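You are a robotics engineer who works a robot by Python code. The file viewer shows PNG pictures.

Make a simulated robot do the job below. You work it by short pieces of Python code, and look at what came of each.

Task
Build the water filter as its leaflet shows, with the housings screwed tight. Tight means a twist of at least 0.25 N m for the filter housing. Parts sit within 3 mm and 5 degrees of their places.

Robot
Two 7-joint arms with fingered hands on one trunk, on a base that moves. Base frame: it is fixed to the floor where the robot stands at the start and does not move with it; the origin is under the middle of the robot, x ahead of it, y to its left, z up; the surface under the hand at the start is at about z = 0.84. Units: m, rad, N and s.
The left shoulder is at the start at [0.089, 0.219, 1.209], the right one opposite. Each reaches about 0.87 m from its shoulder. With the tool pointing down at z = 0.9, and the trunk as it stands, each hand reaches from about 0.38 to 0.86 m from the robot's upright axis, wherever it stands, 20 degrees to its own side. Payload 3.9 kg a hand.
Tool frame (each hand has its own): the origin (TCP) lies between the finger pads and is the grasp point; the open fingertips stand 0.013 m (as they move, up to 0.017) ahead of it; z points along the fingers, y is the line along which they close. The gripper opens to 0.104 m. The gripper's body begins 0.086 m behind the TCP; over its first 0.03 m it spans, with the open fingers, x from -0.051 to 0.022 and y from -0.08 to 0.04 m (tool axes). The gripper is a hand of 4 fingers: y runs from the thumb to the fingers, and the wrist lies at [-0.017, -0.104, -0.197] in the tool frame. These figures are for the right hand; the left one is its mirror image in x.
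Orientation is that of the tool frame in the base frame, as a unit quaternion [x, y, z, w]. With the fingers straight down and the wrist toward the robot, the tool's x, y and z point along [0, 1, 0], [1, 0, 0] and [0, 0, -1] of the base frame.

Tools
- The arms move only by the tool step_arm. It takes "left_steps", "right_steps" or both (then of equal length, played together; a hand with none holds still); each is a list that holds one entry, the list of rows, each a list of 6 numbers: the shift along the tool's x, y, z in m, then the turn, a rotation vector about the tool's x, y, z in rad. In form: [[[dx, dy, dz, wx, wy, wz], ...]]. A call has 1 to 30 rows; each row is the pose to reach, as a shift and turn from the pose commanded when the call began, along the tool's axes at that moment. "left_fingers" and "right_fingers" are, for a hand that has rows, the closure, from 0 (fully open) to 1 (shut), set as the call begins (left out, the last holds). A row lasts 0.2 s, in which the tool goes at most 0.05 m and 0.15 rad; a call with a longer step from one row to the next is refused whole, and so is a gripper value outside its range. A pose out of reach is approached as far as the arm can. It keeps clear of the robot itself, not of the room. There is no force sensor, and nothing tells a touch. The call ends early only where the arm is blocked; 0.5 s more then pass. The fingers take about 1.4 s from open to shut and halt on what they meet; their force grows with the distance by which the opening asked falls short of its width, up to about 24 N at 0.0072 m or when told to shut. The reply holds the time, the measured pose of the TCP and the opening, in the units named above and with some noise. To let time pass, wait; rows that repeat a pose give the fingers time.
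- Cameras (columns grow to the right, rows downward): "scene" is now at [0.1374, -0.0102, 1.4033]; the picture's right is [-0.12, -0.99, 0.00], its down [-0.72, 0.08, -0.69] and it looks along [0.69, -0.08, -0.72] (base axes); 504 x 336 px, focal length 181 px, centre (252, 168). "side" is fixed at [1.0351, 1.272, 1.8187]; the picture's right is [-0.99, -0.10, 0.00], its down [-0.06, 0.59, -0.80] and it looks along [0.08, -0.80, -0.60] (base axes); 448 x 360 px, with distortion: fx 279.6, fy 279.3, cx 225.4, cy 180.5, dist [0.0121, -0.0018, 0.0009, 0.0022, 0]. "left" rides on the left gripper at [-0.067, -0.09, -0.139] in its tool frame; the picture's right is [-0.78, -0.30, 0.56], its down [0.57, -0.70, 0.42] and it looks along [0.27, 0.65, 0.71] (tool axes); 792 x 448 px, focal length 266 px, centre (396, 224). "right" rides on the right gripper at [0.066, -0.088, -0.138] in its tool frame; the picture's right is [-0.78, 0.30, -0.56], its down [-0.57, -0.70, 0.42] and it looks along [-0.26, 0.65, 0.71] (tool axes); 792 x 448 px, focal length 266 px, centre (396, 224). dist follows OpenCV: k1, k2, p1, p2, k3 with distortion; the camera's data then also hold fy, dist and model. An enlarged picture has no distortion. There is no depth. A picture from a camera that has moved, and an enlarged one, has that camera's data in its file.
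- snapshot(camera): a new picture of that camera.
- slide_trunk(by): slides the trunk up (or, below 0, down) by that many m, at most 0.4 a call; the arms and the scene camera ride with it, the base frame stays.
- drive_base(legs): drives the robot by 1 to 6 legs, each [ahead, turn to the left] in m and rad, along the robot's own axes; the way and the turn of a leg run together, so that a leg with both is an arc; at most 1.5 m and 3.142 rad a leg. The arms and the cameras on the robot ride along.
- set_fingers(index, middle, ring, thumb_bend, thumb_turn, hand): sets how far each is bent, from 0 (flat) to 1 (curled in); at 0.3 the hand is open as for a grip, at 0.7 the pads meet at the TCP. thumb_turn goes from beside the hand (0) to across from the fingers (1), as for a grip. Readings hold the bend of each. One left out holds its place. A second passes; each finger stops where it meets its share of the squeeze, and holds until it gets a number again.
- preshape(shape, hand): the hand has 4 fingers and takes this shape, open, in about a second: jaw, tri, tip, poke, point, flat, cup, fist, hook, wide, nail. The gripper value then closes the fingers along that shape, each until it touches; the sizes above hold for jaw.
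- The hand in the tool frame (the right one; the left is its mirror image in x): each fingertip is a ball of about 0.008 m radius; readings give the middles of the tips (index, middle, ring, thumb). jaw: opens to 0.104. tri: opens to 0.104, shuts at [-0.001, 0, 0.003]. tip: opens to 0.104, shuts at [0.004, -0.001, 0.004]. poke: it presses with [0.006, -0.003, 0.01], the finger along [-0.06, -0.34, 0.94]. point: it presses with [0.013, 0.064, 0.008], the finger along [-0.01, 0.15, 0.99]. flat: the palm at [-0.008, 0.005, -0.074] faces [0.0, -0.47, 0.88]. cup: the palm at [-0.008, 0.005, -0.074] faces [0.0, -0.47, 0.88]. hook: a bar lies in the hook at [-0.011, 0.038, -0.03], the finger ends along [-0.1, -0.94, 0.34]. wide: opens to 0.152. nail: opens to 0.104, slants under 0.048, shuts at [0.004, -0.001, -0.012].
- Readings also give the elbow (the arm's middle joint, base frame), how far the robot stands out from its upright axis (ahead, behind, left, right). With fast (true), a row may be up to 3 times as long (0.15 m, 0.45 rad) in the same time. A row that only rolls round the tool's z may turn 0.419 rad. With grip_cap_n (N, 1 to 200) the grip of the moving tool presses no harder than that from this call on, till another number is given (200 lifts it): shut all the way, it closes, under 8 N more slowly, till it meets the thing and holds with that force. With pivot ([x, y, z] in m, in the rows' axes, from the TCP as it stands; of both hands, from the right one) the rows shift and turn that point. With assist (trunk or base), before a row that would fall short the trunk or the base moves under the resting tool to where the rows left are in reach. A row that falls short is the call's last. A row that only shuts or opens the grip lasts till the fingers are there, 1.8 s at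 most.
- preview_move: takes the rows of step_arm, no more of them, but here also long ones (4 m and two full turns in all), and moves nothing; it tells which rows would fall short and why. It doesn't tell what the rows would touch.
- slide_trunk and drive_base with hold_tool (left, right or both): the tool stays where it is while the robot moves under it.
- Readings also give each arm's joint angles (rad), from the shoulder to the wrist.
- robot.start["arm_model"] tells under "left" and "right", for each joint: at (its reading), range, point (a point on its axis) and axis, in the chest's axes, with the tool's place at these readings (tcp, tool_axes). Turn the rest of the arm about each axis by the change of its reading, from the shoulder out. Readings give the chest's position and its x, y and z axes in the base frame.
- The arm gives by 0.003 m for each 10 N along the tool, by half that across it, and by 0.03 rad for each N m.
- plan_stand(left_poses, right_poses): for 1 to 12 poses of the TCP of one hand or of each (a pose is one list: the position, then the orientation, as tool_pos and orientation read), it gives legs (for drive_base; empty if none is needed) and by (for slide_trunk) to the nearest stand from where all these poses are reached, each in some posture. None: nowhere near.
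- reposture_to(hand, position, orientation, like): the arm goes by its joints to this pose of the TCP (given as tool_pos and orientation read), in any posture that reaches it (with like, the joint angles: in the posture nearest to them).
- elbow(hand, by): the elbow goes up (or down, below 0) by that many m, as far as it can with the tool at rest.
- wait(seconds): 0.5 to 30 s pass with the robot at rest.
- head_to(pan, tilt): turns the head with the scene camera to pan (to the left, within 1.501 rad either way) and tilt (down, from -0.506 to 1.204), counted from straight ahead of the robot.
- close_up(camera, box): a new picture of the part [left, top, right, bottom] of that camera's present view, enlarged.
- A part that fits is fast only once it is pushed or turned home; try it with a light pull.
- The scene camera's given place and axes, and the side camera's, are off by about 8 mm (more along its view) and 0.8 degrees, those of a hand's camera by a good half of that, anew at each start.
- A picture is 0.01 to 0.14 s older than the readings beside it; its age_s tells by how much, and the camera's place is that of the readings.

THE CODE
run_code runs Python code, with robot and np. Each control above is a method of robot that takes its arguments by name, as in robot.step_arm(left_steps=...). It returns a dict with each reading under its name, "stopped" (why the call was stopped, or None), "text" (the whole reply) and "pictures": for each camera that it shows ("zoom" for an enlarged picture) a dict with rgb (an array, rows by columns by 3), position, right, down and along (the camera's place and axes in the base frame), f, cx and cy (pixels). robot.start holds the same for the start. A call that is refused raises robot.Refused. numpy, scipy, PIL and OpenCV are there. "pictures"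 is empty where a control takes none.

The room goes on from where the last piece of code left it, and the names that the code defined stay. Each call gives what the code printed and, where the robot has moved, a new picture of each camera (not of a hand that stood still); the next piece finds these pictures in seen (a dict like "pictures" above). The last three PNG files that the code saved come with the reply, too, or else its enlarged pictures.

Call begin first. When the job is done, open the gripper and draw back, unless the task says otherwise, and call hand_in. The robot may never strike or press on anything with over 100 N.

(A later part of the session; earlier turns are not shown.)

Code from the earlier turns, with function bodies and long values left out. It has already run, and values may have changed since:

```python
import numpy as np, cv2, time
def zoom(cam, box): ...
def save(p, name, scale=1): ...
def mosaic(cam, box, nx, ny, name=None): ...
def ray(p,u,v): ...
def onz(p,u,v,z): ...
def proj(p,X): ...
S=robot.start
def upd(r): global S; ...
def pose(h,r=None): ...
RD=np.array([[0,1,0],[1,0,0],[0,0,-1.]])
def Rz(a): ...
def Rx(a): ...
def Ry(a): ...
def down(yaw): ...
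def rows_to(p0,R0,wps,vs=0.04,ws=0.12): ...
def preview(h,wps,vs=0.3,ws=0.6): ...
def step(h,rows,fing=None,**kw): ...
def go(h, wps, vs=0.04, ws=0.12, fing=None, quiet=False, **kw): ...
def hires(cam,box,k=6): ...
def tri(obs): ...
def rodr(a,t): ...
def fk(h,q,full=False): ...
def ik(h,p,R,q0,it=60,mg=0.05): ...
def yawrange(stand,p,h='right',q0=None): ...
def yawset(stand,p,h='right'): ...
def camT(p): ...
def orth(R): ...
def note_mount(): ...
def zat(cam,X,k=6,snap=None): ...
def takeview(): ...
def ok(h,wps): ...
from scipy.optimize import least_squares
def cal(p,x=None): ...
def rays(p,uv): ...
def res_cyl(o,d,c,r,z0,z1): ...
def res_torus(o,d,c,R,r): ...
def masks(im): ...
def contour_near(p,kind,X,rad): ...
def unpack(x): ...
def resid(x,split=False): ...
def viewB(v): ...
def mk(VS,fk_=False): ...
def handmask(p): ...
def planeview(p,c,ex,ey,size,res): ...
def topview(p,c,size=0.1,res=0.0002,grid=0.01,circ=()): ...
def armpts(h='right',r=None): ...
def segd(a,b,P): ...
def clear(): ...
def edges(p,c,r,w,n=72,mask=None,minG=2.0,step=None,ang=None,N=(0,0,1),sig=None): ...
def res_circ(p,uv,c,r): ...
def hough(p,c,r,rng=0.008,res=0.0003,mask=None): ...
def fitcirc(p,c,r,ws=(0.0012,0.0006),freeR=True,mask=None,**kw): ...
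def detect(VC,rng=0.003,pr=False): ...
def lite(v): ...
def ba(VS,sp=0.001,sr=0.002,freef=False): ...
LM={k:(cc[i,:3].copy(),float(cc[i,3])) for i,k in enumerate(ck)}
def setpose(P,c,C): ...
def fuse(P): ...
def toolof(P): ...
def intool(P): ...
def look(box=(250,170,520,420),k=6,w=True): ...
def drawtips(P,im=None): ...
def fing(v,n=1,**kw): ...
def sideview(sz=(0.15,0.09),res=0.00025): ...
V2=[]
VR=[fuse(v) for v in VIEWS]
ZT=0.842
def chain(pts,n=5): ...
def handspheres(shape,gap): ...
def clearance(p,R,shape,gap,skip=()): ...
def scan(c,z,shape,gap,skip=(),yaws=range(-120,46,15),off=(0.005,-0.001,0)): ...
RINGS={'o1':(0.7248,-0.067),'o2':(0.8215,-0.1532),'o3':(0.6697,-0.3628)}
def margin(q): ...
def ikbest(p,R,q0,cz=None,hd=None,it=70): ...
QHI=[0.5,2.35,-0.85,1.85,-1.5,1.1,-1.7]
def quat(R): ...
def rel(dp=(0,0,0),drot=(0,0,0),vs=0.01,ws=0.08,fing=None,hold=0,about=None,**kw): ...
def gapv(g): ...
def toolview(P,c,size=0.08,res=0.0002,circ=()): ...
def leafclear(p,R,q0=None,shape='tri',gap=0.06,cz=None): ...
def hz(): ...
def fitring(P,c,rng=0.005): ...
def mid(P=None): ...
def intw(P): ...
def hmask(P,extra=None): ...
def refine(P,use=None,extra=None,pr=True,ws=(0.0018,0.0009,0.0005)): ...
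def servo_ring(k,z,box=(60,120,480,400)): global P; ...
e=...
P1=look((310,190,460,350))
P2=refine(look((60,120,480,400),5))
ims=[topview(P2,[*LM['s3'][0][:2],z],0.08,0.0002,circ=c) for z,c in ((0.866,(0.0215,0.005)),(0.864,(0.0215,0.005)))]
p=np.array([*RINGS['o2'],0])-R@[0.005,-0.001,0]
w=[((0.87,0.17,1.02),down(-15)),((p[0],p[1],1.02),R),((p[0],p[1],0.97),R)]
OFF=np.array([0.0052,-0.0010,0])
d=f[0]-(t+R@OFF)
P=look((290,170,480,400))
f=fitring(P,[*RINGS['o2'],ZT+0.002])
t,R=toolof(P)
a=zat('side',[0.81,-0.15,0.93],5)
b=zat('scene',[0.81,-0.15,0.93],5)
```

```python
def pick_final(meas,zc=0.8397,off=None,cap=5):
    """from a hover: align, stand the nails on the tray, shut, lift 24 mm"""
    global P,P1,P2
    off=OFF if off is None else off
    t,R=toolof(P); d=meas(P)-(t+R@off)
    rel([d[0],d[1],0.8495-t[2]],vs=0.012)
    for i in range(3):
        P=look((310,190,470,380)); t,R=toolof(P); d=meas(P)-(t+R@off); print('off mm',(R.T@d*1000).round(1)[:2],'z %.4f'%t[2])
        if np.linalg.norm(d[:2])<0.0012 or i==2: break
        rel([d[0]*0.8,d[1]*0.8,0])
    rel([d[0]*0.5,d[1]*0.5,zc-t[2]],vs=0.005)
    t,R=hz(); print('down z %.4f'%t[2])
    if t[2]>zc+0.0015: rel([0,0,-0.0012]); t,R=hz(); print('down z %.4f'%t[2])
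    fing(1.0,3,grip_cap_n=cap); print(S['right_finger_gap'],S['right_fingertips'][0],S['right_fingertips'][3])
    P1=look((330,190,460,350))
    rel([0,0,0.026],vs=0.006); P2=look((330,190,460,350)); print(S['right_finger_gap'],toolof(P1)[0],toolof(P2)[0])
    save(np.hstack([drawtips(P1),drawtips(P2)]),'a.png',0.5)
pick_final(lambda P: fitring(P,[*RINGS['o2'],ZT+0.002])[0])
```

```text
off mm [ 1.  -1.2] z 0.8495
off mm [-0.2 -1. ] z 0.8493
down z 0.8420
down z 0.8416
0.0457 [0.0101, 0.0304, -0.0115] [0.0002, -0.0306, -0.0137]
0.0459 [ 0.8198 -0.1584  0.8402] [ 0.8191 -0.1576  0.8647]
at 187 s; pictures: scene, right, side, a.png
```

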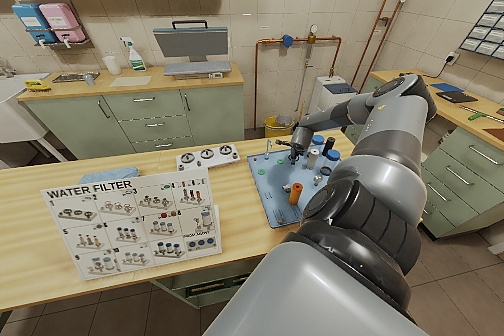

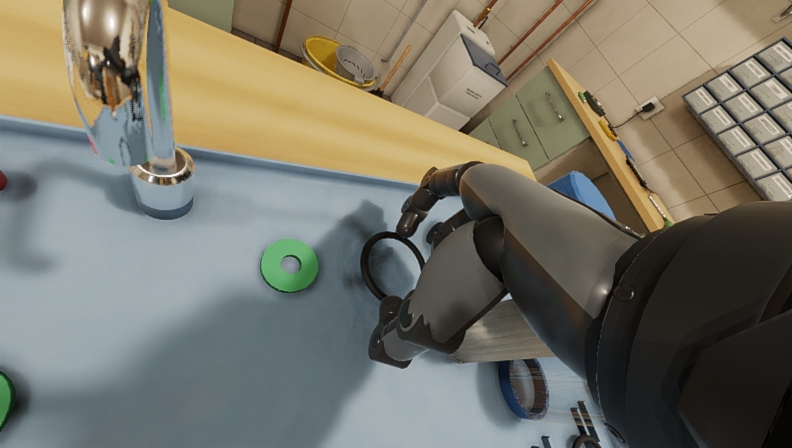

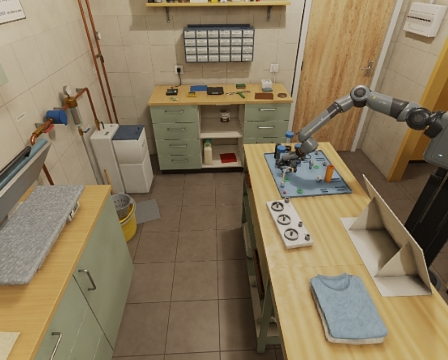

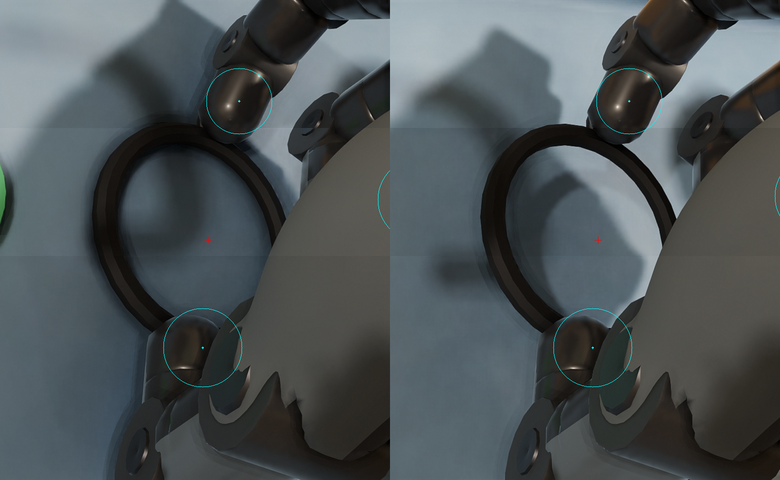

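```python
def carry_to(k,yaw,hc,zhi=1.02,zlo=0.905,via=None):
    t,R0=pose('right')
    if t[2]<zhi-0.01: rel([0,0,zhi-t[2]],vs=0.03)
    R=down(yaw); p=LM[k][0]-R@hc
    w=([via] if via else [])+[((p[0]-0.02,p[1]-0.04,zhi),R),((p[0],p[1],max(zlo,0.96)),R),((p[0],p[1],zlo),R)]
    assert ok('right',w)
    go('right',w[:-1],vs=0.03,ws=0.1,quiet=True); print(clear()); go('right',w[-1],vs=0.02,quiet=True); print(clear())
def place_ring(k,box=(60,120,480,400)):
    global P1,P2
    servo_ring(k,0.881,box); servo_ring(k,0.8775,box); e=servo_ring(k,None,box)
    for i in range(4):
        if np.linalg.norm(e[:2])<0.0008: break
        rel([-e[0]*0.7,-e[1]*0.7,0]); e=servo_ring(k,None,box)
    assert np.linalg.norm(e[:2])<0.0013
    fing(gapv(0.051),2); print(S['right_finger_gap'])
    rel([0,0,0.04],vs=0.01)
    P2=refine(look(box,5))
    save(np.hstack([topview(P,LM[k][0],0.09,0.0002),topview(P2,[*LM[k][0][:2],0.866],0.09,0.0002,circ=(0.0215,))]),'a.png')
hc=RD@fitring(intw(P2),[-0.001,0.005,0.003])[0]; print(hc)
carry_to('s2',3,hc)
place_ring('s2')
```

```text
[ 0.0046 -0.002  -0.003 ]
right at [0.859  0.2735 0.9568] err mm [-2.6  2.7 -3.2] deg [ 0.   -0.16  0.08] gap 0.045 t 193.0
elbow [ 0.56  -0.022  1.227] leaf 0.171 q [1.025, 1.023, -0.977, 0.941, -2.251, 1.063, -2.142]
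elbow [ 0.555 -0.01   1.206] leaf 0.153 q [0.983, 0.951, -1.0, 0.841, -2.276, 0.963, -2.135]
refine [-0.7  0.   1.5] [-0.06 -0.05 -0.01] [('s1', 90), ('s2', 68), ('in', 32), ('gp', 48)] inl 0.99
held (array([-0.0026,  0.005 ,  0.003 ]), np.float64(0.026407638827949876), np.float64(0.02164545627071873), np.int64(72)) err mm [-0.58 -1.58 32.29] tcp z 0.9073
refine [-0.5 -0.8 -0.1] [ 0.01 -0.01 -0.02] [('s1', 90), ('s2', 52), ('in', 26), ('gp', 48)] inl 0.96
held (array([-0.0028,  0.0054,  0.003 ]), np.float64(0.026314670579509633), np.float64(0.02103660469931909), np.int64(71)) err mm [0.32 1.78 6.86] tcp z 0.8819
refine [-0.7  0.2  0.5] [-0.02 -0.03 -0.02] [('s1', 90), ('s2', 47), ('in', 25), ('gp', 48)] inl 0.97
held (array([-0.0026,  0.005 ,  0.003 ]), np.float64(0.02653970934677616), np.float64(0.021683825263456136), np.int64(73)) err mm [-0.56 -0.24  3.76] tcp z 0.8788
0.0512
refine [-0.7  0.1  0.3] [ 0.03  0.   -0.01] [('s1', 90), ('s2', 72), ('in', 35), ('gp', 48)] inl 0.99
at 200 s; pictures: scene, right, side, a.png
```

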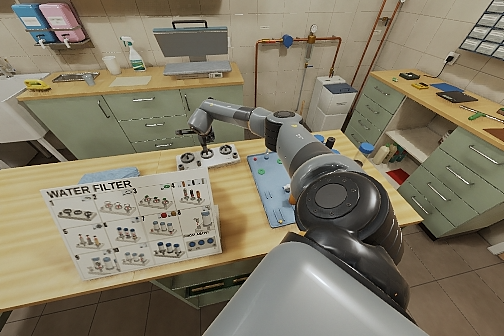

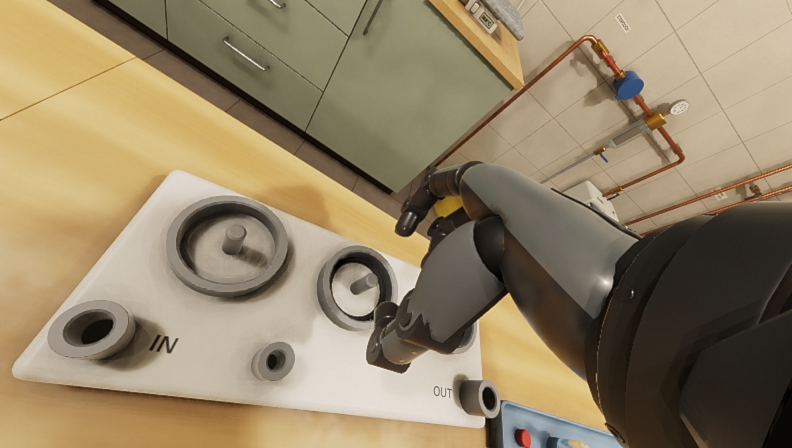

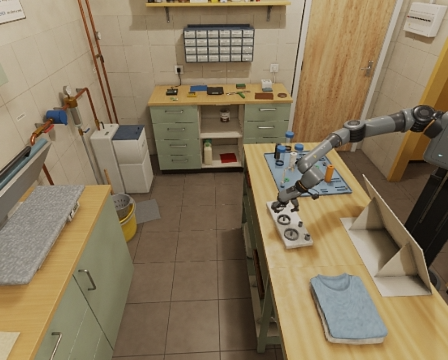

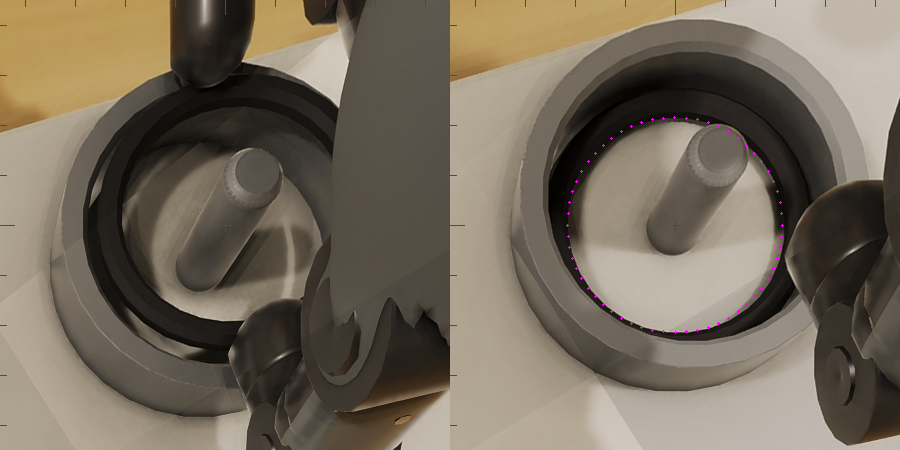

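```python
def res_torusN(o,d,c,n,R,r):
    # rotate so that n is z
    n=np.array(n,float); n/=np.linalg.norm(n); Q=cv2.Rodrigues(np.cross(n,[0,0,1.0]))[0]
    return res_torus(Q@(o-c),d@Q.T,np.zeros(3),R,r)
def fittorus(views,c,n=(0,0,1),R=0.0241,r=0.0024,masks=None,zprior=None,free=False):
    x=np.r_[c,n[0],n[1],R,r]
    for w in (0.0015,0.0008,0.0005):
        ob=[]
        for i,v in enumerate(views):
            m=None if masks is None else masks[i]
            ob.append((v,np.vstack([edges(v,x[:3],rr,w,N=[x[3],x[4],1],minG=7,mask=m) for rr in (R+r+0.0002,R-r-0.0002)])))
        def f(x):
            e=np.concatenate([res_torusN(*rays(v,uv),x[:3],[x[3],x[4],1],x[5],x[6]) for v,uv in ob])*1000
            return np.r_[e,(x[5]-R)*(100 if free else 1e5),(x[6]-r)*(100 if free else 1e5),0 if zprior is None else (x[2]-zprior)*1000]
        s=least_squares(f,x,loss='cauchy',f_scale=0.2,x_scale=[.001]*3+[.02]*2+[.001]*2); x=s.x
    return x,(np.abs(f(x))<0.35).mean()
print(fittorus([VR[2],V2[0],VR[1]],[0.8215,-0.1532,0.844],free=True))
for v in V2: print(fittorus([v],[0.6697,-0.3628,0.846],(-0.06,0.05,1),zprior=0.846))
print(fittorus(V2,[0.6697,-0.3628,0.846],(-0.06,0.05,1)))
for a in (-20,-10,0): print(a,ikbest((0.67,-0.365,0.84),down(a),QHI)[1:3],ikbest((0.67,-0.365,0.98),down(a),QHI)[1:3])
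save(np.zeros((8,8,3)),'a.png')
```

```text
(array([ 0.8214, -0.1531,  0.8439,  0.0028,  0.0012,  0.0241,  0.0025]), np.float64(0.9807692307692307))
(array([ 0.6704, -0.36  ,  0.8492, -0.1146,  0.0947,  0.0241,  0.0024]), np.float64(0.9931506849315068))
(array([ 0.6692, -0.3614,  0.8486, -0.1105,  0.1136,  0.0241,  0.0024]), np.float64(0.9931506849315068))
(array([ 0.6699, -0.3612,  0.8479, -0.1077,  0.1034,  0.0241,  0.0024]), np.float64(0.9931506849315068))
(array([ 0.6699, -0.3612,  0.8473, -0.097 ,  0.0958,  0.0241,  0.0024]), np.float64(0.7554945054945055))
-20 (np.float64(-0.2506075988340739), 3) (np.float64(-0.06739124635622451), 2)
-10 (np.float64(-0.28607575185465306), 3) (np.float64(-0.2967522054555003), 7)
0 (np.float64(0.6577129085132458), 2) (np.float64(-0.6396719605641281), 7)
at 200 s; pictures: a.png
```

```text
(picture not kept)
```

```python
n=np.array([-0.095,0.088,1]); n/=np.linalg.norm(n)
TL=cv2.Rodrigues(np.cross([0,0,1.0],n))[0]
c3r=np.array([0.6699,-0.3611,0.848])
for a in (-60,-50,-45,-40,-30):
    R=TL@down(a); p=c3r-R@(OFF+[0,0,-0.003]); print(a,p,clearance(p,R,'nail',0.051),ikbest(p,R,QHI)[1:3])
R=TL@down(-45); p=c3r-R@(OFF+[0,0,-0.003])
fing(0.515,1)
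w=[((0.85,0.25,1.02),down(0)),((0.72,-0.2,1.02),down(-40)),((p[0],p[1],1.0),R),((p[0],p[1],0.89),R)]
if ok('right',w+[(p,R)]):
    go('right',w[:3]); print(clear()); go('right',w[3],vs=0.02)
    P=look((290,170,480,400)); x,q=fittorus([P],c3r,(-0.11,0.1,1),masks=[hmask(P)],zprior=0.848); t,R=toolof(P); print(x,q,R.T@(x[:3]-t),P['gap'])
    save(drawtips(P),'a.png',0.4)
```

```text
-60 [ 0.6662 -0.3648  0.845 ] (np.float64(0.025260754605603), 'c3f') (np.float64(0.5373132604346784), 5)
-50 [ 0.6668 -0.3655  0.8451] (np.float64(0.028747148121720217), 'c3f') (np.float64(0.32236460475132933), 5)
-45 [ 0.6672 -0.3657  0.8451] (np.float64(0.031010571248628202), 'c3f') (np.float64(0.20309866589520498), 5)
-40 [ 0.6676 -0.366   0.8452] (np.float64(0.033477283817813466), 'c3f') (np.float64(0.07557002642016641), 5)
-30 [ 0.6684 -0.3664  0.8453] (np.float64(0.037986515855097235), 'c3f') (np.float64(-0.2020015274338789), 5)
right at [ 0.6677 -0.3646  0.9968] err mm [ 0.5  1.1 -3.2] deg [-0.    0.1   0.01] gap 0.0505 t 205.4
elbow [ 0.373 -0.235  1.462] leaf 0.393 q [0.49, 2.468, -1.672, 1.852, -2.119, 0.393, -1.222]
right at [ 0.669  -0.3678  0.8892] err mm [ 1.8 -2.1 -0.8] deg [ 0.07 -0.37  0.03] gap 0.0505 t 207.0
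[ 0.6692 -0.3615  0.8475 -0.1058  0.0842  0.0241  0.0024] 0.9734513274336283 [ 0.0034 -0.0102  0.0415] 0.0505
at 208 s; pictures: scene, right, side, a.png
```

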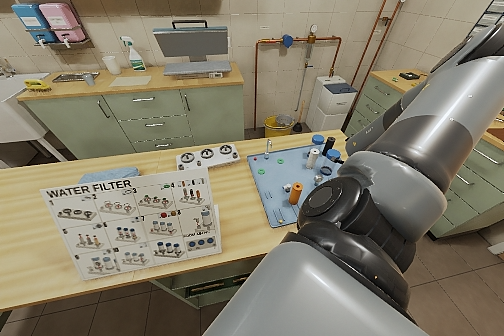

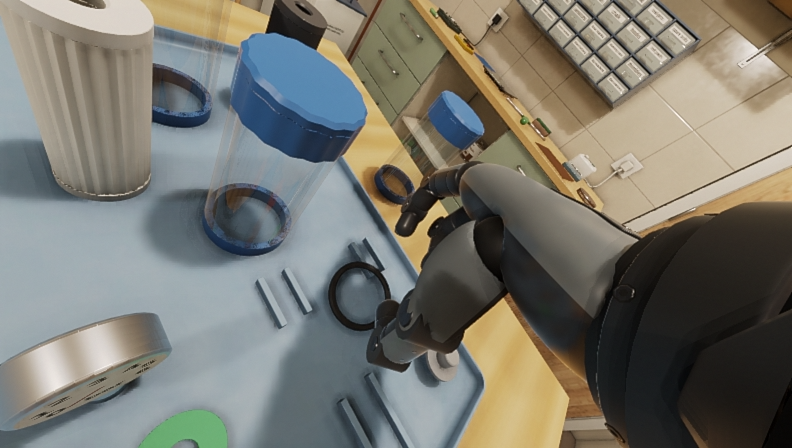

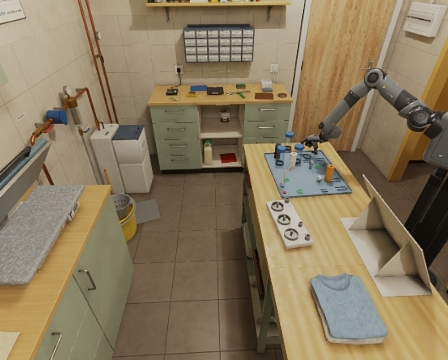

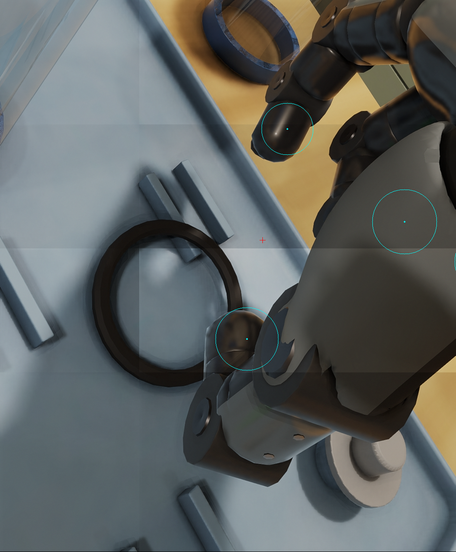

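```python
sp=dict(seen['right']); sp['tool']=pose('right'); sp['cam']='right'; sp=fuse(sp)
print('rib ends',[onz(sp,u,v,0.848) for u,v in [(370,376),(343,401),(308,308),(284,321)]], 'thumb IP',c3r+R@[-0.005,-0.053,-0.015])
def meas3(P): return fittorus([P],c3r,(-0.107,0.095,1),masks=[hmask(P)],zprior=0.8478)[0]
t,R=toolof(P); d=x[:3]-(t+R@(OFF+[0,0,0.008])); rel(d,vs=0.012)
for i in range(3):
    P=look((310,190,470,380)); x=meas3(P); t,R=toolof(P); e=R.T@(x[:3]-t)-OFF; print(e*1000,x)
    if np.linalg.norm(e[:2])<0.0012 or i==2: break
    rel(R@[e[0]*0.8,e[1]*0.8,0])
rel(R@[e[0]*0.5,e[1]*0.5,e[2]+0.0035],vs=0.005)
P=look((310,190,470,380)); x=meas3(P); t,R=toolof(P); e=R.T@(x[:3]-t)-OFF; print(e*1000,x)
save(drawtips(P),'a.png',0.6)
```

```text
rib ends [array([ 0.6163, -0.3447,  0.848 ]), array([ 0.6119, -0.3219,  0.848 ]), array([ 0.6706, -0.3176,  0.848 ]), array([ 0.6671, -0.301 ,  0.848 ])] thumb IP [ 0.6277 -0.3263  0.8559]
[-0.6523 -1.043   9.2424] [ 0.6685 -0.3617  0.8479 -0.0953  0.1017  0.0241  0.0024]
[ 0.3057 -0.2275  7.5995] [ 0.6689 -0.3608  0.8479 -0.0707  0.1448  0.0241  0.0024]
[-0.3482  1.6489 -1.5248] [ 0.6692 -0.3618  0.8478 -0.0284  0.0848  0.0241  0.0024]
at 212 s; pictures: scene, right, side, a.png
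```

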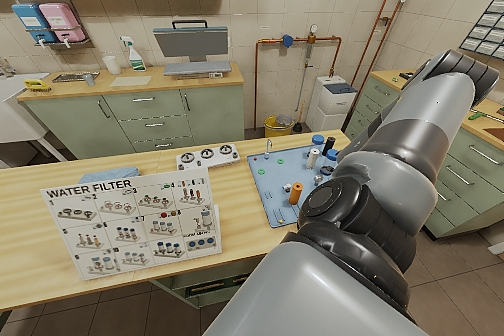

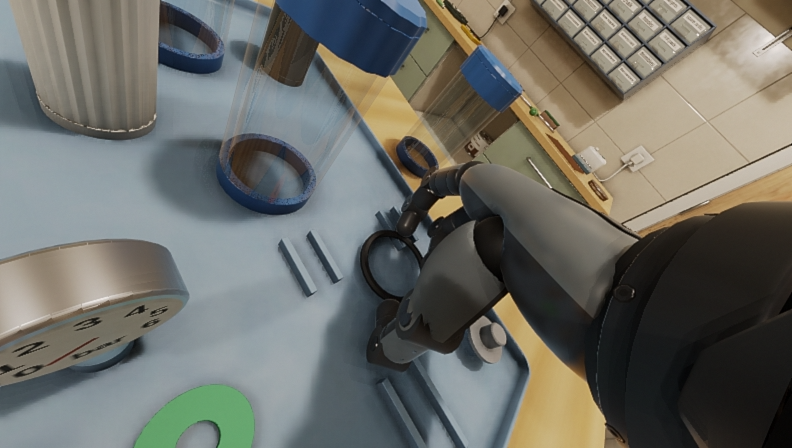

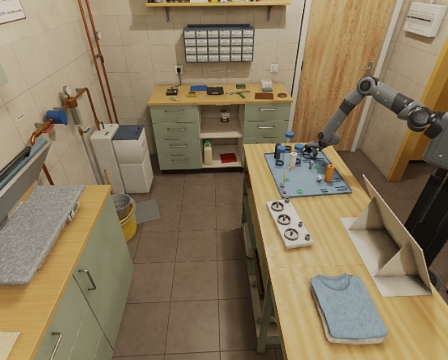

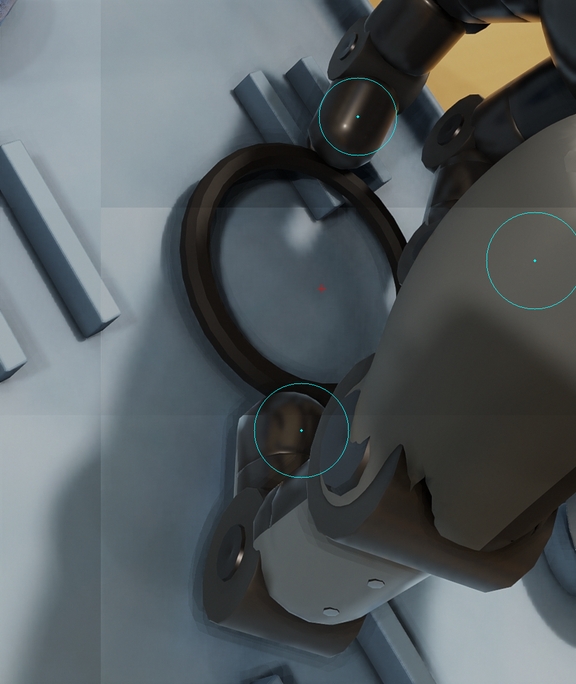

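```python
rel(R@[0,0,0.0006])
fing(1.0,3,grip_cap_n=5); print(S['right_finger_gap'],S['right_fingertips'][0],S['right_fingertips'][3])
P1=look((330,190,460,350))
rel([0,0,0.026],vs=0.006); P2=look((330,190,460,350)); print(S['right_finger_gap'],toolof(P1)[0],toolof(P2)[0])
print(fittorus([intw(P2)],[-0.001,0.005,0.003],masks=[hmask(P2)],zprior=0.003))
save(np.hstack([drawtips(P1),drawtips(P2)]),'a.png',0.5)
```

```text
0.046 [0.0101, 0.0308, -0.012] [0.0015, -0.0306, -0.0128]
0.0458 [ 0.6661 -0.3651  0.8439] [ 0.6671 -0.3651  0.869 ]
(array([-0.0012,  0.005 ,  0.003 ,  0.0818,  0.0899,  0.0241,  0.0024]), np.float64(0.9846153846153847))
at 216 s; pictures: scene, right, side, a.png
```

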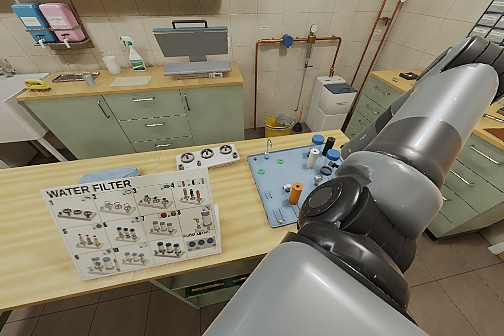

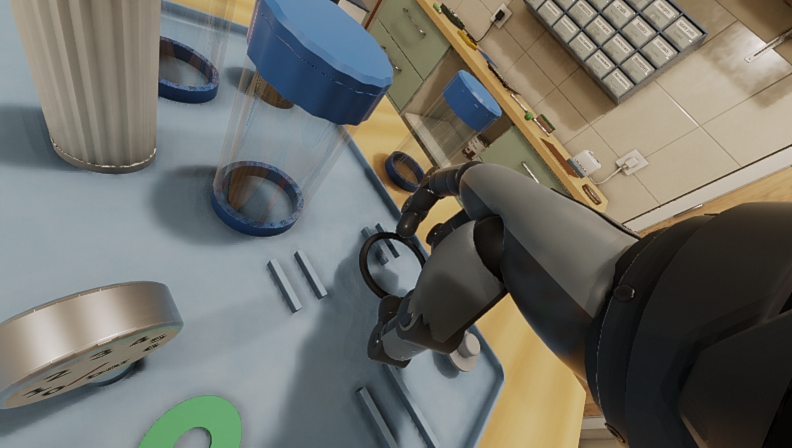

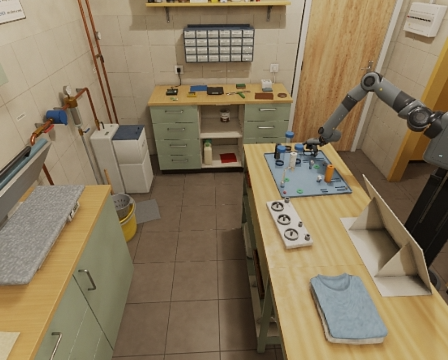

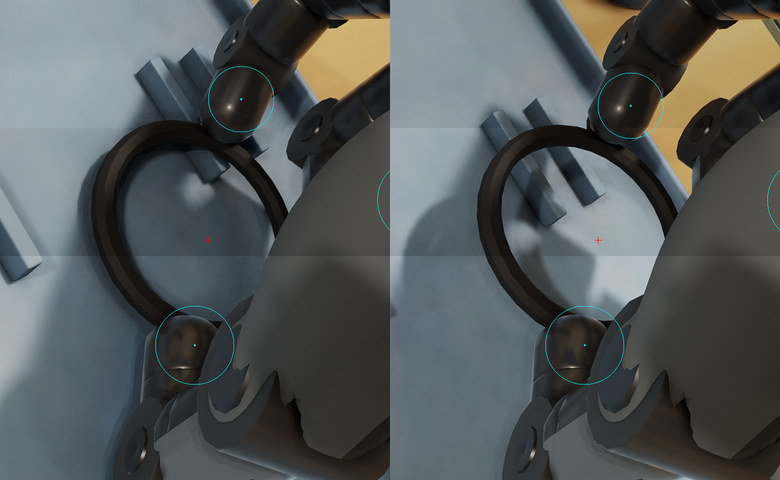

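```python
hc=np.array([0.005,-0.0012,-0.003])
rel([0,0,0.13],vs=0.025)
R=down(15); p=LM['s1'][0]-R@hc
w=[((0.72,-0.2,1.02),down(-40)),((0.80,0.1,1.02),down(-5)),((p[0],p[1]-0.05,1.0),R),((p[0],p[1],0.96),R)]
if ok('right',w+[((p[0],p[1],0.877),R)]):
    go('right',w[:3],vs=0.03,ws=0.08); print(clear()); go('right',w[3],vs=0.02); print(clear())
    go('right',((p[0],p[1],0.91),R),vs=0.02); print(clear())
    P=refine(look((200,170,480,448),5)); print(fittorus([intw(P)],[-0.001,0.005,0.003],masks=[hmask(P)],zprior=0.003))
    save(P,'a.png',0.5)
```

```text
right at [0.8359 0.3128 0.9987] err mm [ 1.1  1.2 -1.3] deg [-0.11  0.23 -0.14] gap 0.0465 t 222.9
elbow [ 0.563 -0.021  1.24 ] leaf 0.178 q [1.07, 1.042, -0.962, 1.014, -2.168, 1.061, -2.323]
right at [0.8343 0.3619 0.9615] err mm [-0.5  0.3  1.5] deg [ 0.29 -0.37 -0.21] gap 0.0465 t 224.4
elbow [0.553 0.035 1.222] leaf 0.139 q [1.121, 0.84, -0.991, 0.777, -2.231, 0.984, -2.327]
right at [0.835  0.3607 0.9093] err mm [ 0.2 -0.9 -0.7] deg [-0.11  0.23  0.44] gap 0.0446 t 225.5
elbow [0.543 0.053 1.201] leaf 0.112 q [1.086, 0.747, -1.004, 0.635, -2.232, 0.881, -2.365]
refine [-0.7  0.2  0.4] [ 0.02 -0.   -0.03] [('s1', 67), ('s2', 16), ('in', 48), ('gp', 48)] inl 0.98
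(array([-0.0016,  0.005 ,  0.0031,  0.0707,  0.1415,  0.0241,  0.0024]), np.float64(0.9571428571428572))
at 226 s; pictures: scene, right, side, a.png
```

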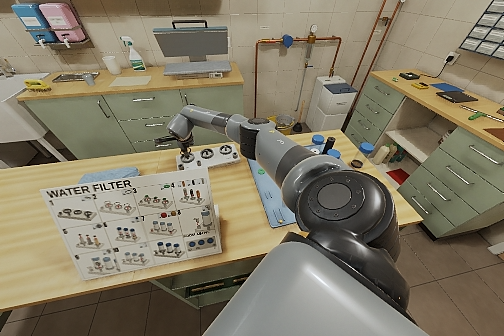

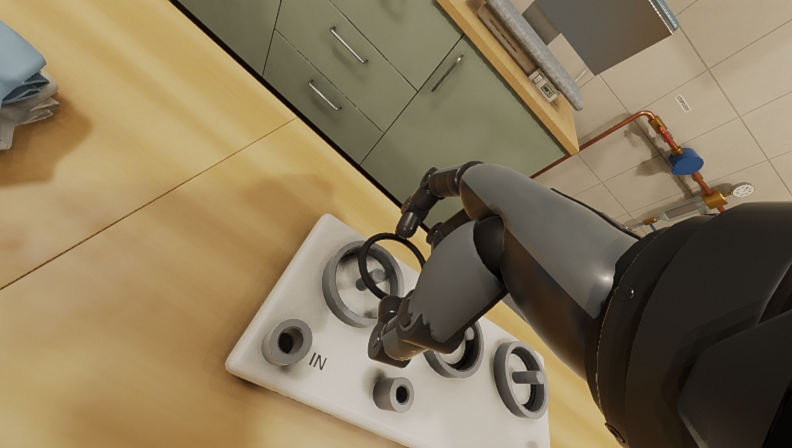

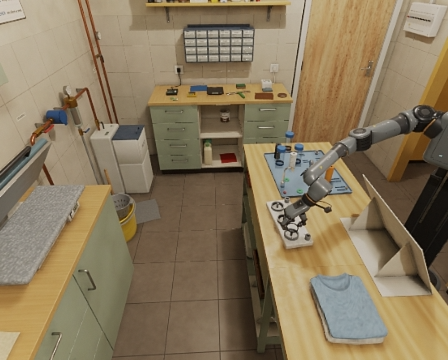

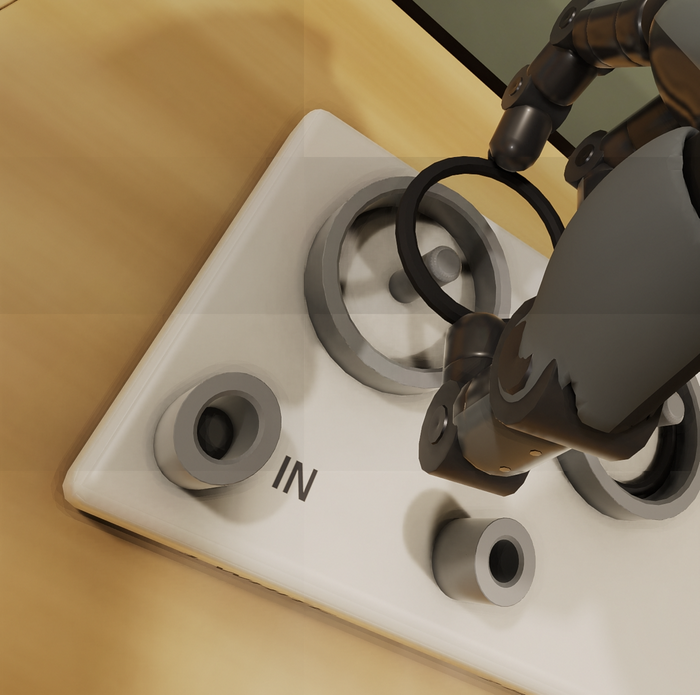

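```python
t,R=toolof(P); nw=R@RD@np.array([0.04,0.12,1]); nw/=np.linalg.norm(nw)
rel(drot=np.degrees(np.cross(nw,[0,0,1])),about=t+R@hc)
BX=(200,170,480,448)
def servo_ring2(k,zr):
    global P
    P=refine(look(BX,5)); t,R=toolof(P); x,q=fittorus([intw(P)],[-0.0015,0.005,0.003],(0.07,0.12,1),masks=[hmask(P)],zprior=0.003)
    c=t+R@RD@x[:3]; e=c-LM[k][0]; print('err mm',(e*1000).round(2),'normal',R@RD@[x[3],x[4],1],'tcp z %.4f'%t[2],clear())
    if zr is not None: rel([-e[0],-e[1],zr-e[2]],vs=0.008)
    return e
servo_ring2('s1',0.009); servo_ring2('s1',0.004); e=servo_ring2('s1',None)
for i in range(4):
    if np.linalg.norm(e[:2])<0.0008: break
    rel([-e[0]*0.7,-e[1]*0.7,0]); e=servo_ring2('s1',None)
a=zat('side',[0.7,0.3,1.0],2)
save(np.hstack([topview(P,LM['s1'][0],0.09,0.00025),a['rgb']]),'a.png')
```

```text
refine [-0.3 -0.8  0.6] [-0.02 -0.   -0.06] [('s1', 64), ('s2', 10), ('in', 48), ('gp', 48)] inl 0.97
err mm [ 0.27 -2.37 35.01] normal [0.0274 0.0296 1.0113] tcp z 0.9095 elbow [0.548 0.024 1.193] leaf 0.121 q [1.014, 0.824, -0.977, 0.752, -2.208, 0.785, -2.297]
refine [-1.6 -1.3  0.7] [-0.04 -0.   -0.03] [('s1', 53), ('in', 48), ('gp', 48)] inl 0.96
err mm [-1.08  0.24  8.89] normal [0.0377 0.0162 1.0095] tcp z 0.8834 elbow [0.541 0.037 1.182] leaf 0.107 q [1.005, 0.764, -0.984, 0.663, -2.213, 0.73, -2.314]
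refine [-1.5 -0.7  0.2] [-0.05  0.03 -0.07] [('s1', 49), ('in', 48), ('gp', 48)] inl 0.98
err mm [ 0.52 -0.24  4.98] normal [0.0261 0.0387 1.0123] tcp z 0.8795 elbow [0.539 0.04  1.18 ] leaf 0.105 q [1.004, 0.75, -0.981, 0.635, -2.206, 0.716, -2.332]
Traceback (most recent call last):
  File "code63", line 16, in <module>
    save(np.hstack([topview(P,LM['s1'][0],0.09,0.00025),a['rgb']]),'a.png')
         ~~~~~~~~~^^^^^^^^^^^^^^^^^^^^^^^^^^^^^^^^^^^^^^^^^^^^^^^^
ValueError: all the input array dimensions except for the concatenation axis must match exactly, but along dimension 0, the array at index 0 has size 360 and the array at index 1 has size 358
at 230 s; pictures: scene, right, side, 903_zoom.png, 904_zoom.png, 906_zoom.png
```

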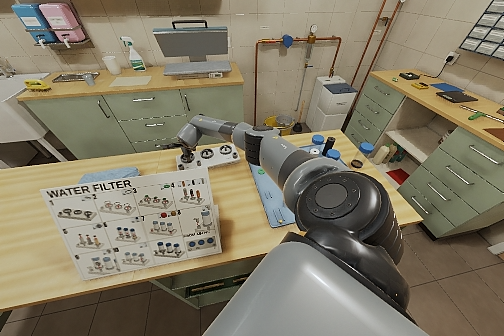

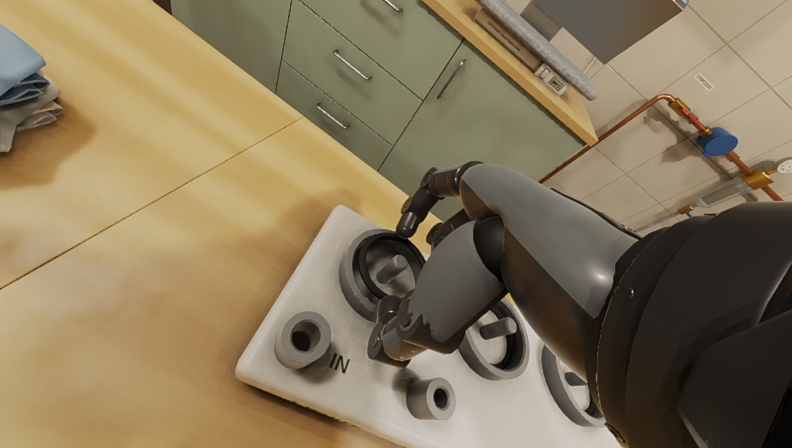

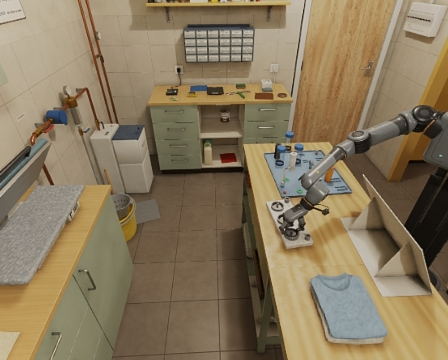

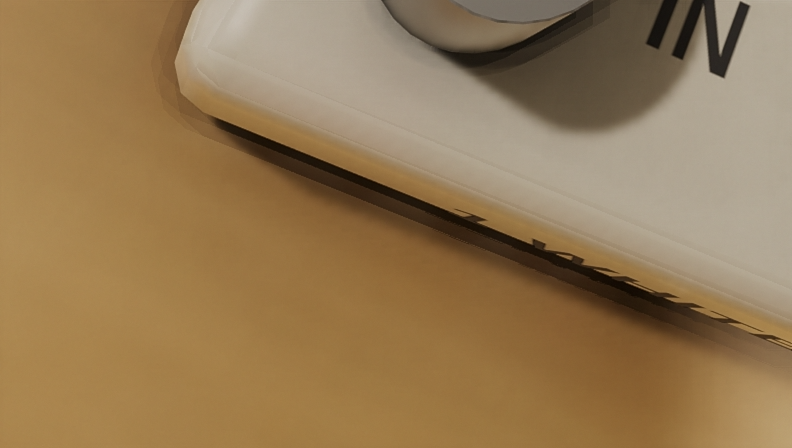

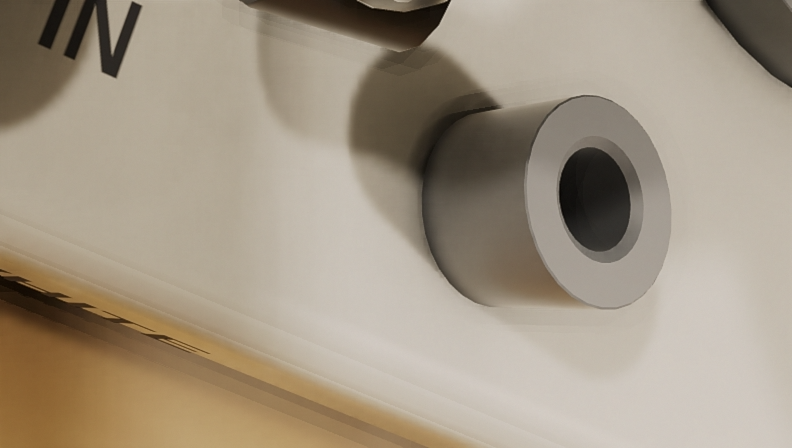

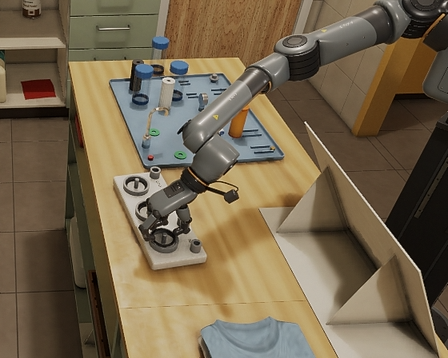

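```python
def hs(ims,h=None):
    h=h or max(i.shape[0] for i in ims)
    return np.hstack([cv2.resize(np.ascontiguousarray(i),(int(round(i.shape[1]*h/i.shape[0])),h),interpolation=cv2.INTER_AREA) for i in ims])
rel([0,0,-0.001]); e=servo_ring2('s1',None)
if np.linalg.norm(e[:2])>0.001: rel([-e[0]*0.7,-e[1]*0.7,0]); e=servo_ring2('s1',None)
fing(gapv(0.051),2); print(S['right_finger_gap'])
rel([0,0,0.05],vs=0.01)
go('right',((0.85,0.17,0.97),down(0)))
P2=refine(look((0,80,420,420),4))
save(hs([topview(P2,[*LM[k][0][:2],0.866],0.08,0.0002,circ=(0.0215,)) for k in ('s1','s2','s3')]),'a.png')
```

```text
refine [-1.6 -0.8  0.1] [-0.02  0.02 -0.07] [('s1', 48), ('in', 48), ('gp', 48)] inl 0.99
err mm [ 0.46 -0.3   4.74] normal [0.0287 0.0408 1.0124] tcp z 0.8792 elbow [0.539 0.04  1.18 ] leaf 0.105 q [1.005, 0.749, -0.981, 0.634, -2.206, 0.716, -2.334]
0.0503
right at [0.8473 0.1687 0.97  ] err mm [-2.7 -1.3  0. ] deg [ 0.41 -0.24 -0.32] gap 0.0505 t 234.8
refine [-0.1  0.4 -0.5] [ 0.03 -0.03 -0.05] [('s1', 90), ('s2', 90), ('s3', 90), ('gp', 48), ('out', 21)] inl 0.94
at 235 s; pictures: scene, right, side, a.png
```

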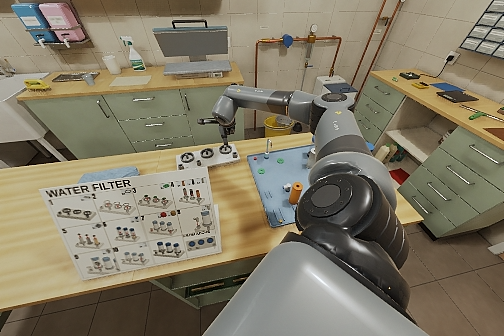

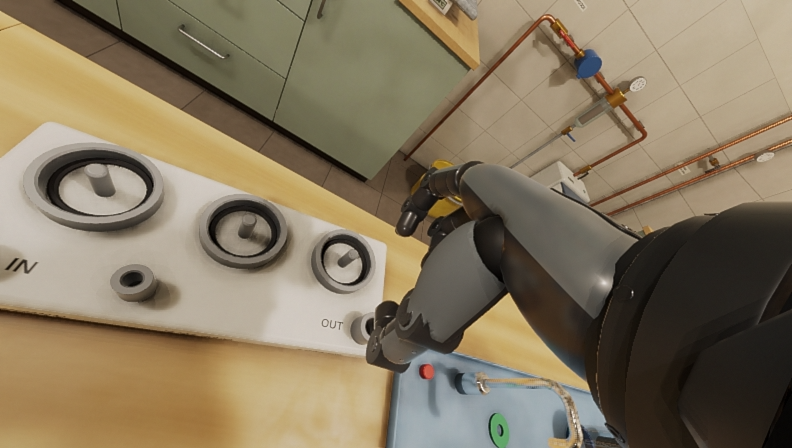

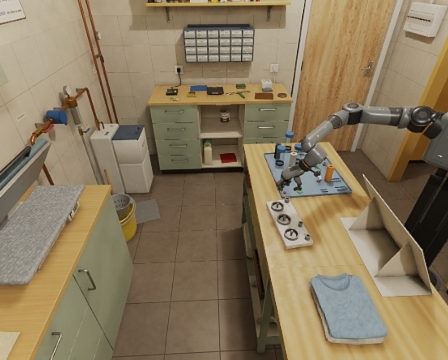

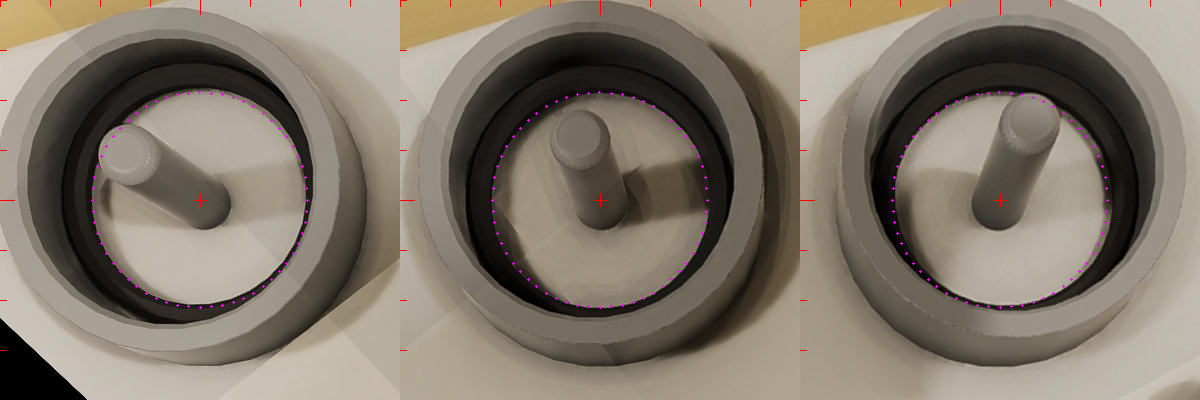

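```python
def fitwasher(P,c,rng=0.004,m=None):
    c=np.array(c,float); res=0.0002
    im=planeview(P,c,(1,0,0),(0,1,0),2*(0.018+rng)+0.002,res); g=masks(im)['g'].astype(np.float32)
    n=g.shape[0]; k=int(rng/res); acc=np.zeros((2*k+1,2*k+1))
    def at(r,a):
        u=int(round(n/2-0.5+r/res*np.cos(a))); v=int(round(n/2-0.5+r/res*np.sin(a))); return g[v-k:v+k+1,u-k:u+k+1]
    for a in np.radians(np.arange(0,360,5)): acc+=at(0.0162,a)-at(0.0176,a)+0.5*(at(0.007,a)-at(0.005,a))
    j,i=np.unravel_index(acc.argmax(),acc.shape); c=c+[(i-k)*res,(j-k)*res,0]
    ro,ri=0.0169,0.006
    for w in (0.0012,0.0005):
        a=edges(P,c,ro,w,minG=6,mask=m); b=edges(P,c,ri,w,minG=6,n=36,mask=m)
        f=lambda x: np.r_[res_circ(P,a,[x[0],x[1],c[2]],x[2])*1000,res_circ(P,b,[x[0],x[1],c[2]],x[3])*1000]
        s=least_squares(f,[c[0],c[1],ro,ri],loss='cauchy',f_scale=0.15,x_scale=0.001); c[:2]=s.x[:2]; ro,ri=s.x[2:]
    return c,round(ro*1000,2),round(ri*1000,2),int((np.abs(f(s.x))<0.3).sum())
def hover(xy,yaw,z,off=None,zhi=1.01,via=None,zend=0.84):
    off=OFF if off is None else off
    t,R0=pose('right')
    if t[2]<zhi-0.01: rel([0,0,zhi-t[2]],vs=0.03)
    R=down(yaw); p=np.array([xy[0],xy[1],0])-R@off
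    w=(via or [])+[((p[0],p[1],zhi),R),((p[0],p[1],z),R)]
    assert ok('right',w+[((p[0],p[1],zend),R)])
    go('right',w[:-1],quiet=True); go('right',w[-1],vs=0.025,quiet=True); print(clear())
fing(gapv(0.036),1)
hover(LM['g2'][0],-15,0.875)
P=look((310,190,470,380)); print(fitwasher(P,LM['g2'][0]),P['tips'],P['gap'])
OFF=np.array([0.0048,-0.0008,0])
pick_final(lambda P: fitwasher(P,LM['g2'][0])[0],zc=0.8385)
print(fitwasher(intw(P1),[-0.001,0.005,0.0048]),fitwasher(intw(P2),[-0.001,0.005,0.0048]))
```

```text
elbow [ 0.501 -0.216  1.303] leaf 0.336 q [0.414, 1.754, -1.105, 1.414, -2.032, 0.6, -1.766]
(array([ 0.8194, -0.0893,  0.8444]), np.float64(17.06), np.float64(5.39), 53) [[ 0.009   0.0252 -0.0121]
 [-0.0106 -0.004  -0.0462]
 [-0.0302 -0.0076 -0.0537]
 [ 0.0007 -0.0274 -0.0136]] 0.0368
off mm [-1.5  1.6] z 0.8488
off mm [0.2 0.2] z 0.8500
down z 0.8397
0.0279 [0.0093, 0.0197, -0.0125] [-0.0003, -0.0234, -0.0126]
0.0275 [ 0.8197 -0.0944  0.8399] [ 0.8195 -0.0959  0.8641]
(array([-0.003 ,  0.0047,  0.0048]), np.float64(16.73), np.float64(6.1), 89) (array([-0.0046,  0.0055,  0.0048]), np.float64(17.48), np.float64(5.27), 51)
at 250 s; pictures: scene, right, side, a.png
```

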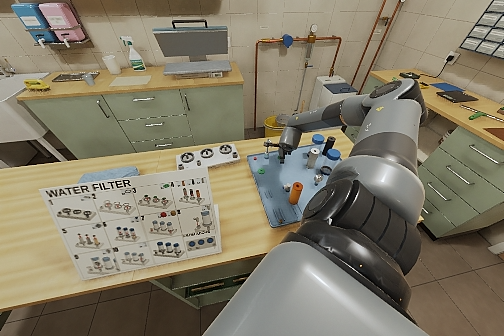

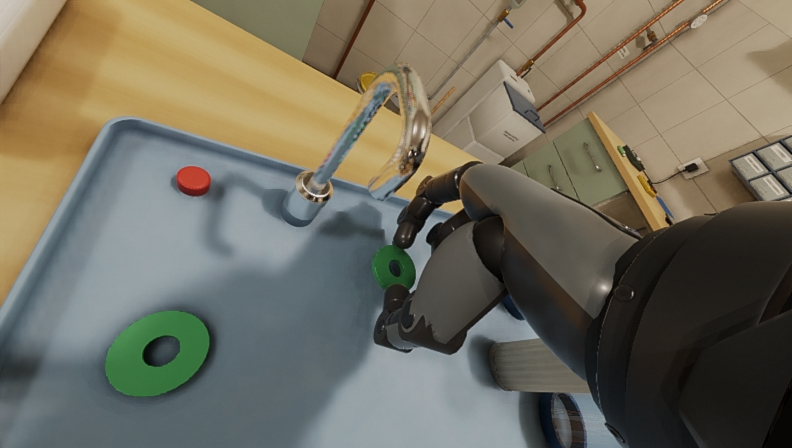

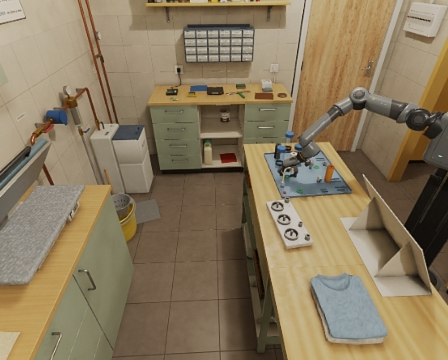

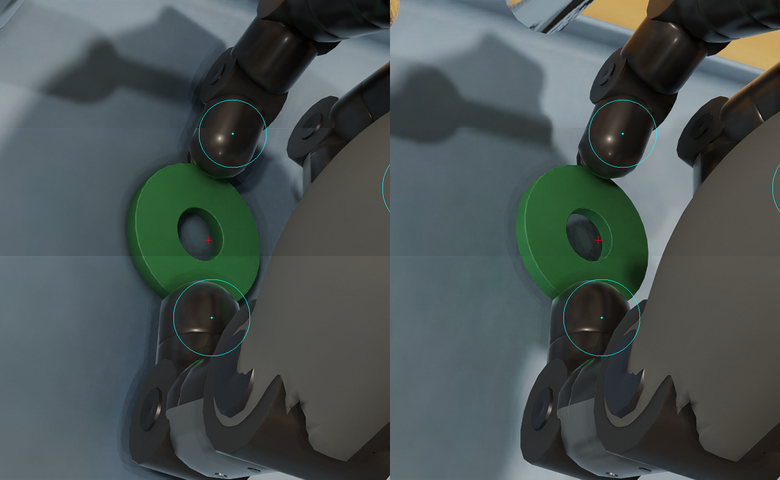

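```python
def res_hole(o,d,c,r,z0,z1):
    a=o+d*((z0-o[2])/d[:,2])[:,None]; b=o+d*((z1-o[2])/d[:,2])[:,None]
    return np.maximum(np.linalg.norm(a[:,:2]-c[:2],axis=1),np.linalg.norm(b[:,:2]-c[:2],axis=1))-r
def tolocal(o,d,c,n):
    n=np.array([n[0],n[1],1.0]); n/=np.linalg.norm(n); ax=np.cross(n,[0,0,1.0]); s=np.linalg.norm(ax)
    Q=cv2.Rodrigues(ax*(np.arcsin(s)/s if s>1e-9 else 1))[0]
    return Q@(o-c),d@Q.T
def cmask(im,kind):
    f=cv2.GaussianBlur(im,(0,0),0.9).astype(np.float32)+3; R,G,B=f[...,0],f[...,1],f[...,2]
    if kind=='g': return (G/np.maximum(R,B)>1.2)
    if kind=='r': return (R/np.maximum(G,B)>1.9)
    if kind=='y': return (G/B>1.9)&(R/B>2.4)
    if kind=='b': return (B/R>1.75)
def contours(P,kind,c,rad,m=None):
    mk_=cmask(P['rgb'],kind).astype(np.uint8); mk_=cv2.morphologyEx(mk_,cv2.MORPH_OPEN,np.ones((3,3),np.uint8))
    cs,hi=cv2.findContours(mk_,cv2.RETR_CCOMP,cv2.CHAIN_APPROX_NONE); H,W=mk_.shape
    pts=np.vstack([q[:,0] for q in cs if len(q)>40]); pts=pts[(pts[:,0]>1)&(pts[:,1]>1)&(pts[:,0]<W-2)&(pts[:,1]<H-2)]
    if m is not None: pts=pts[m[pts[:,1],pts[:,0]]>0]
    uv=pts+0.5; o,d=rays(P,uv); dist=np.linalg.norm(np.cross(np.array(c)-o,d),axis=1)
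    return uv[dist<rad]
WD=[0.0169,0.0061,0.003]
def fitw(P,c,m=None,tilt=0.05,sz=0.0005,dims=False,show=False):
    """washer: c = centre of top face"""
    uv=contours(P,'g',c,0.026,m)[::2]; o,d=rays(P,uv); c=np.array(c,float)
    x=np.r_[c,0,0,WD]
    def parts(x):
        oo,dd=tolocal(o,d,x[:3],x[3:5]); return res_cyl(oo,dd,np.zeros(2),x[5],-x[7],0),res_hole(oo,dd,np.zeros(2),x[6],-x[7],0)
    for fs in (1.0,0.3,0.12):
        a,b=parts(x); outer=np.abs(a)<np.abs(b)
        def f(x):
            a,b=parts(x); e=np.where(outer,a,b)*1000/fs
            return np.r_[np.sign(e)*np.sqrt(np.log1p(e*e))*0.25,(x[2]-c[2])/sz,x[3:5]/tilt,(x[5:]-WD)/(0.002 if dims else 1e-6)]
        x=least_squares(f,x,x_scale=[.001]*3+[.02]*2+[.001]*3).x
    a,b=parts(x); e=np.where(outer,a,b)
    return x,int((np.abs(e)<0.00025).sum()),len(e)
for v,k in ((VR[0],'g1'),(VR[1],'g1'),(VR[2],'g2'),(sp,'g3')):
    if v is not sp: print(fitw(v,LM[k][0],tilt=1e-4,dims=True))
print(fitw(intw(P1),[-0.002,0.005,0.0045],hmask(P1),tilt=1e-3,dims=True))
print(fitw(intw(P2),[-0.002,0.005,0.0045],hmask(P2),sz=0.002))
print(fitw(intw(P1),[-0.002,0.005,0.0045],hmask(P1),sz=0.002))
save(np.zeros((8,8,3)),'a.png')
```

```text
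(array([0.7543, 0.0117, 0.8444, 0.    , 0.    , 0.0168, 0.0062, 0.0024]), 195, 195)
(array([ 0.7539,  0.0113,  0.8444,  0.    , -0.    ,  0.0169,  0.006 ,  0.0012]), 329, 329)
(array([ 0.8206, -0.0897,  0.8444,  0.    ,  0.    ,  0.0168,  0.0061,  0.0019]), 295, 295)
(array([-0.0029,  0.0046,  0.0045, -0.    , -0.0001,  0.0168,  0.006 ,  0.0033]), 340, 378)
(array([-0.0022,  0.0041,  0.0026,  0.0145, -0.0042,  0.0169,  0.0061,  0.003 ]), 287, 397)
(array([-0.0026,  0.0044,  0.0039, -0.0076, -0.0028,  0.0169,  0.0061,  0.003 ]), 311, 378)
at 250 s; pictures: a.png
```

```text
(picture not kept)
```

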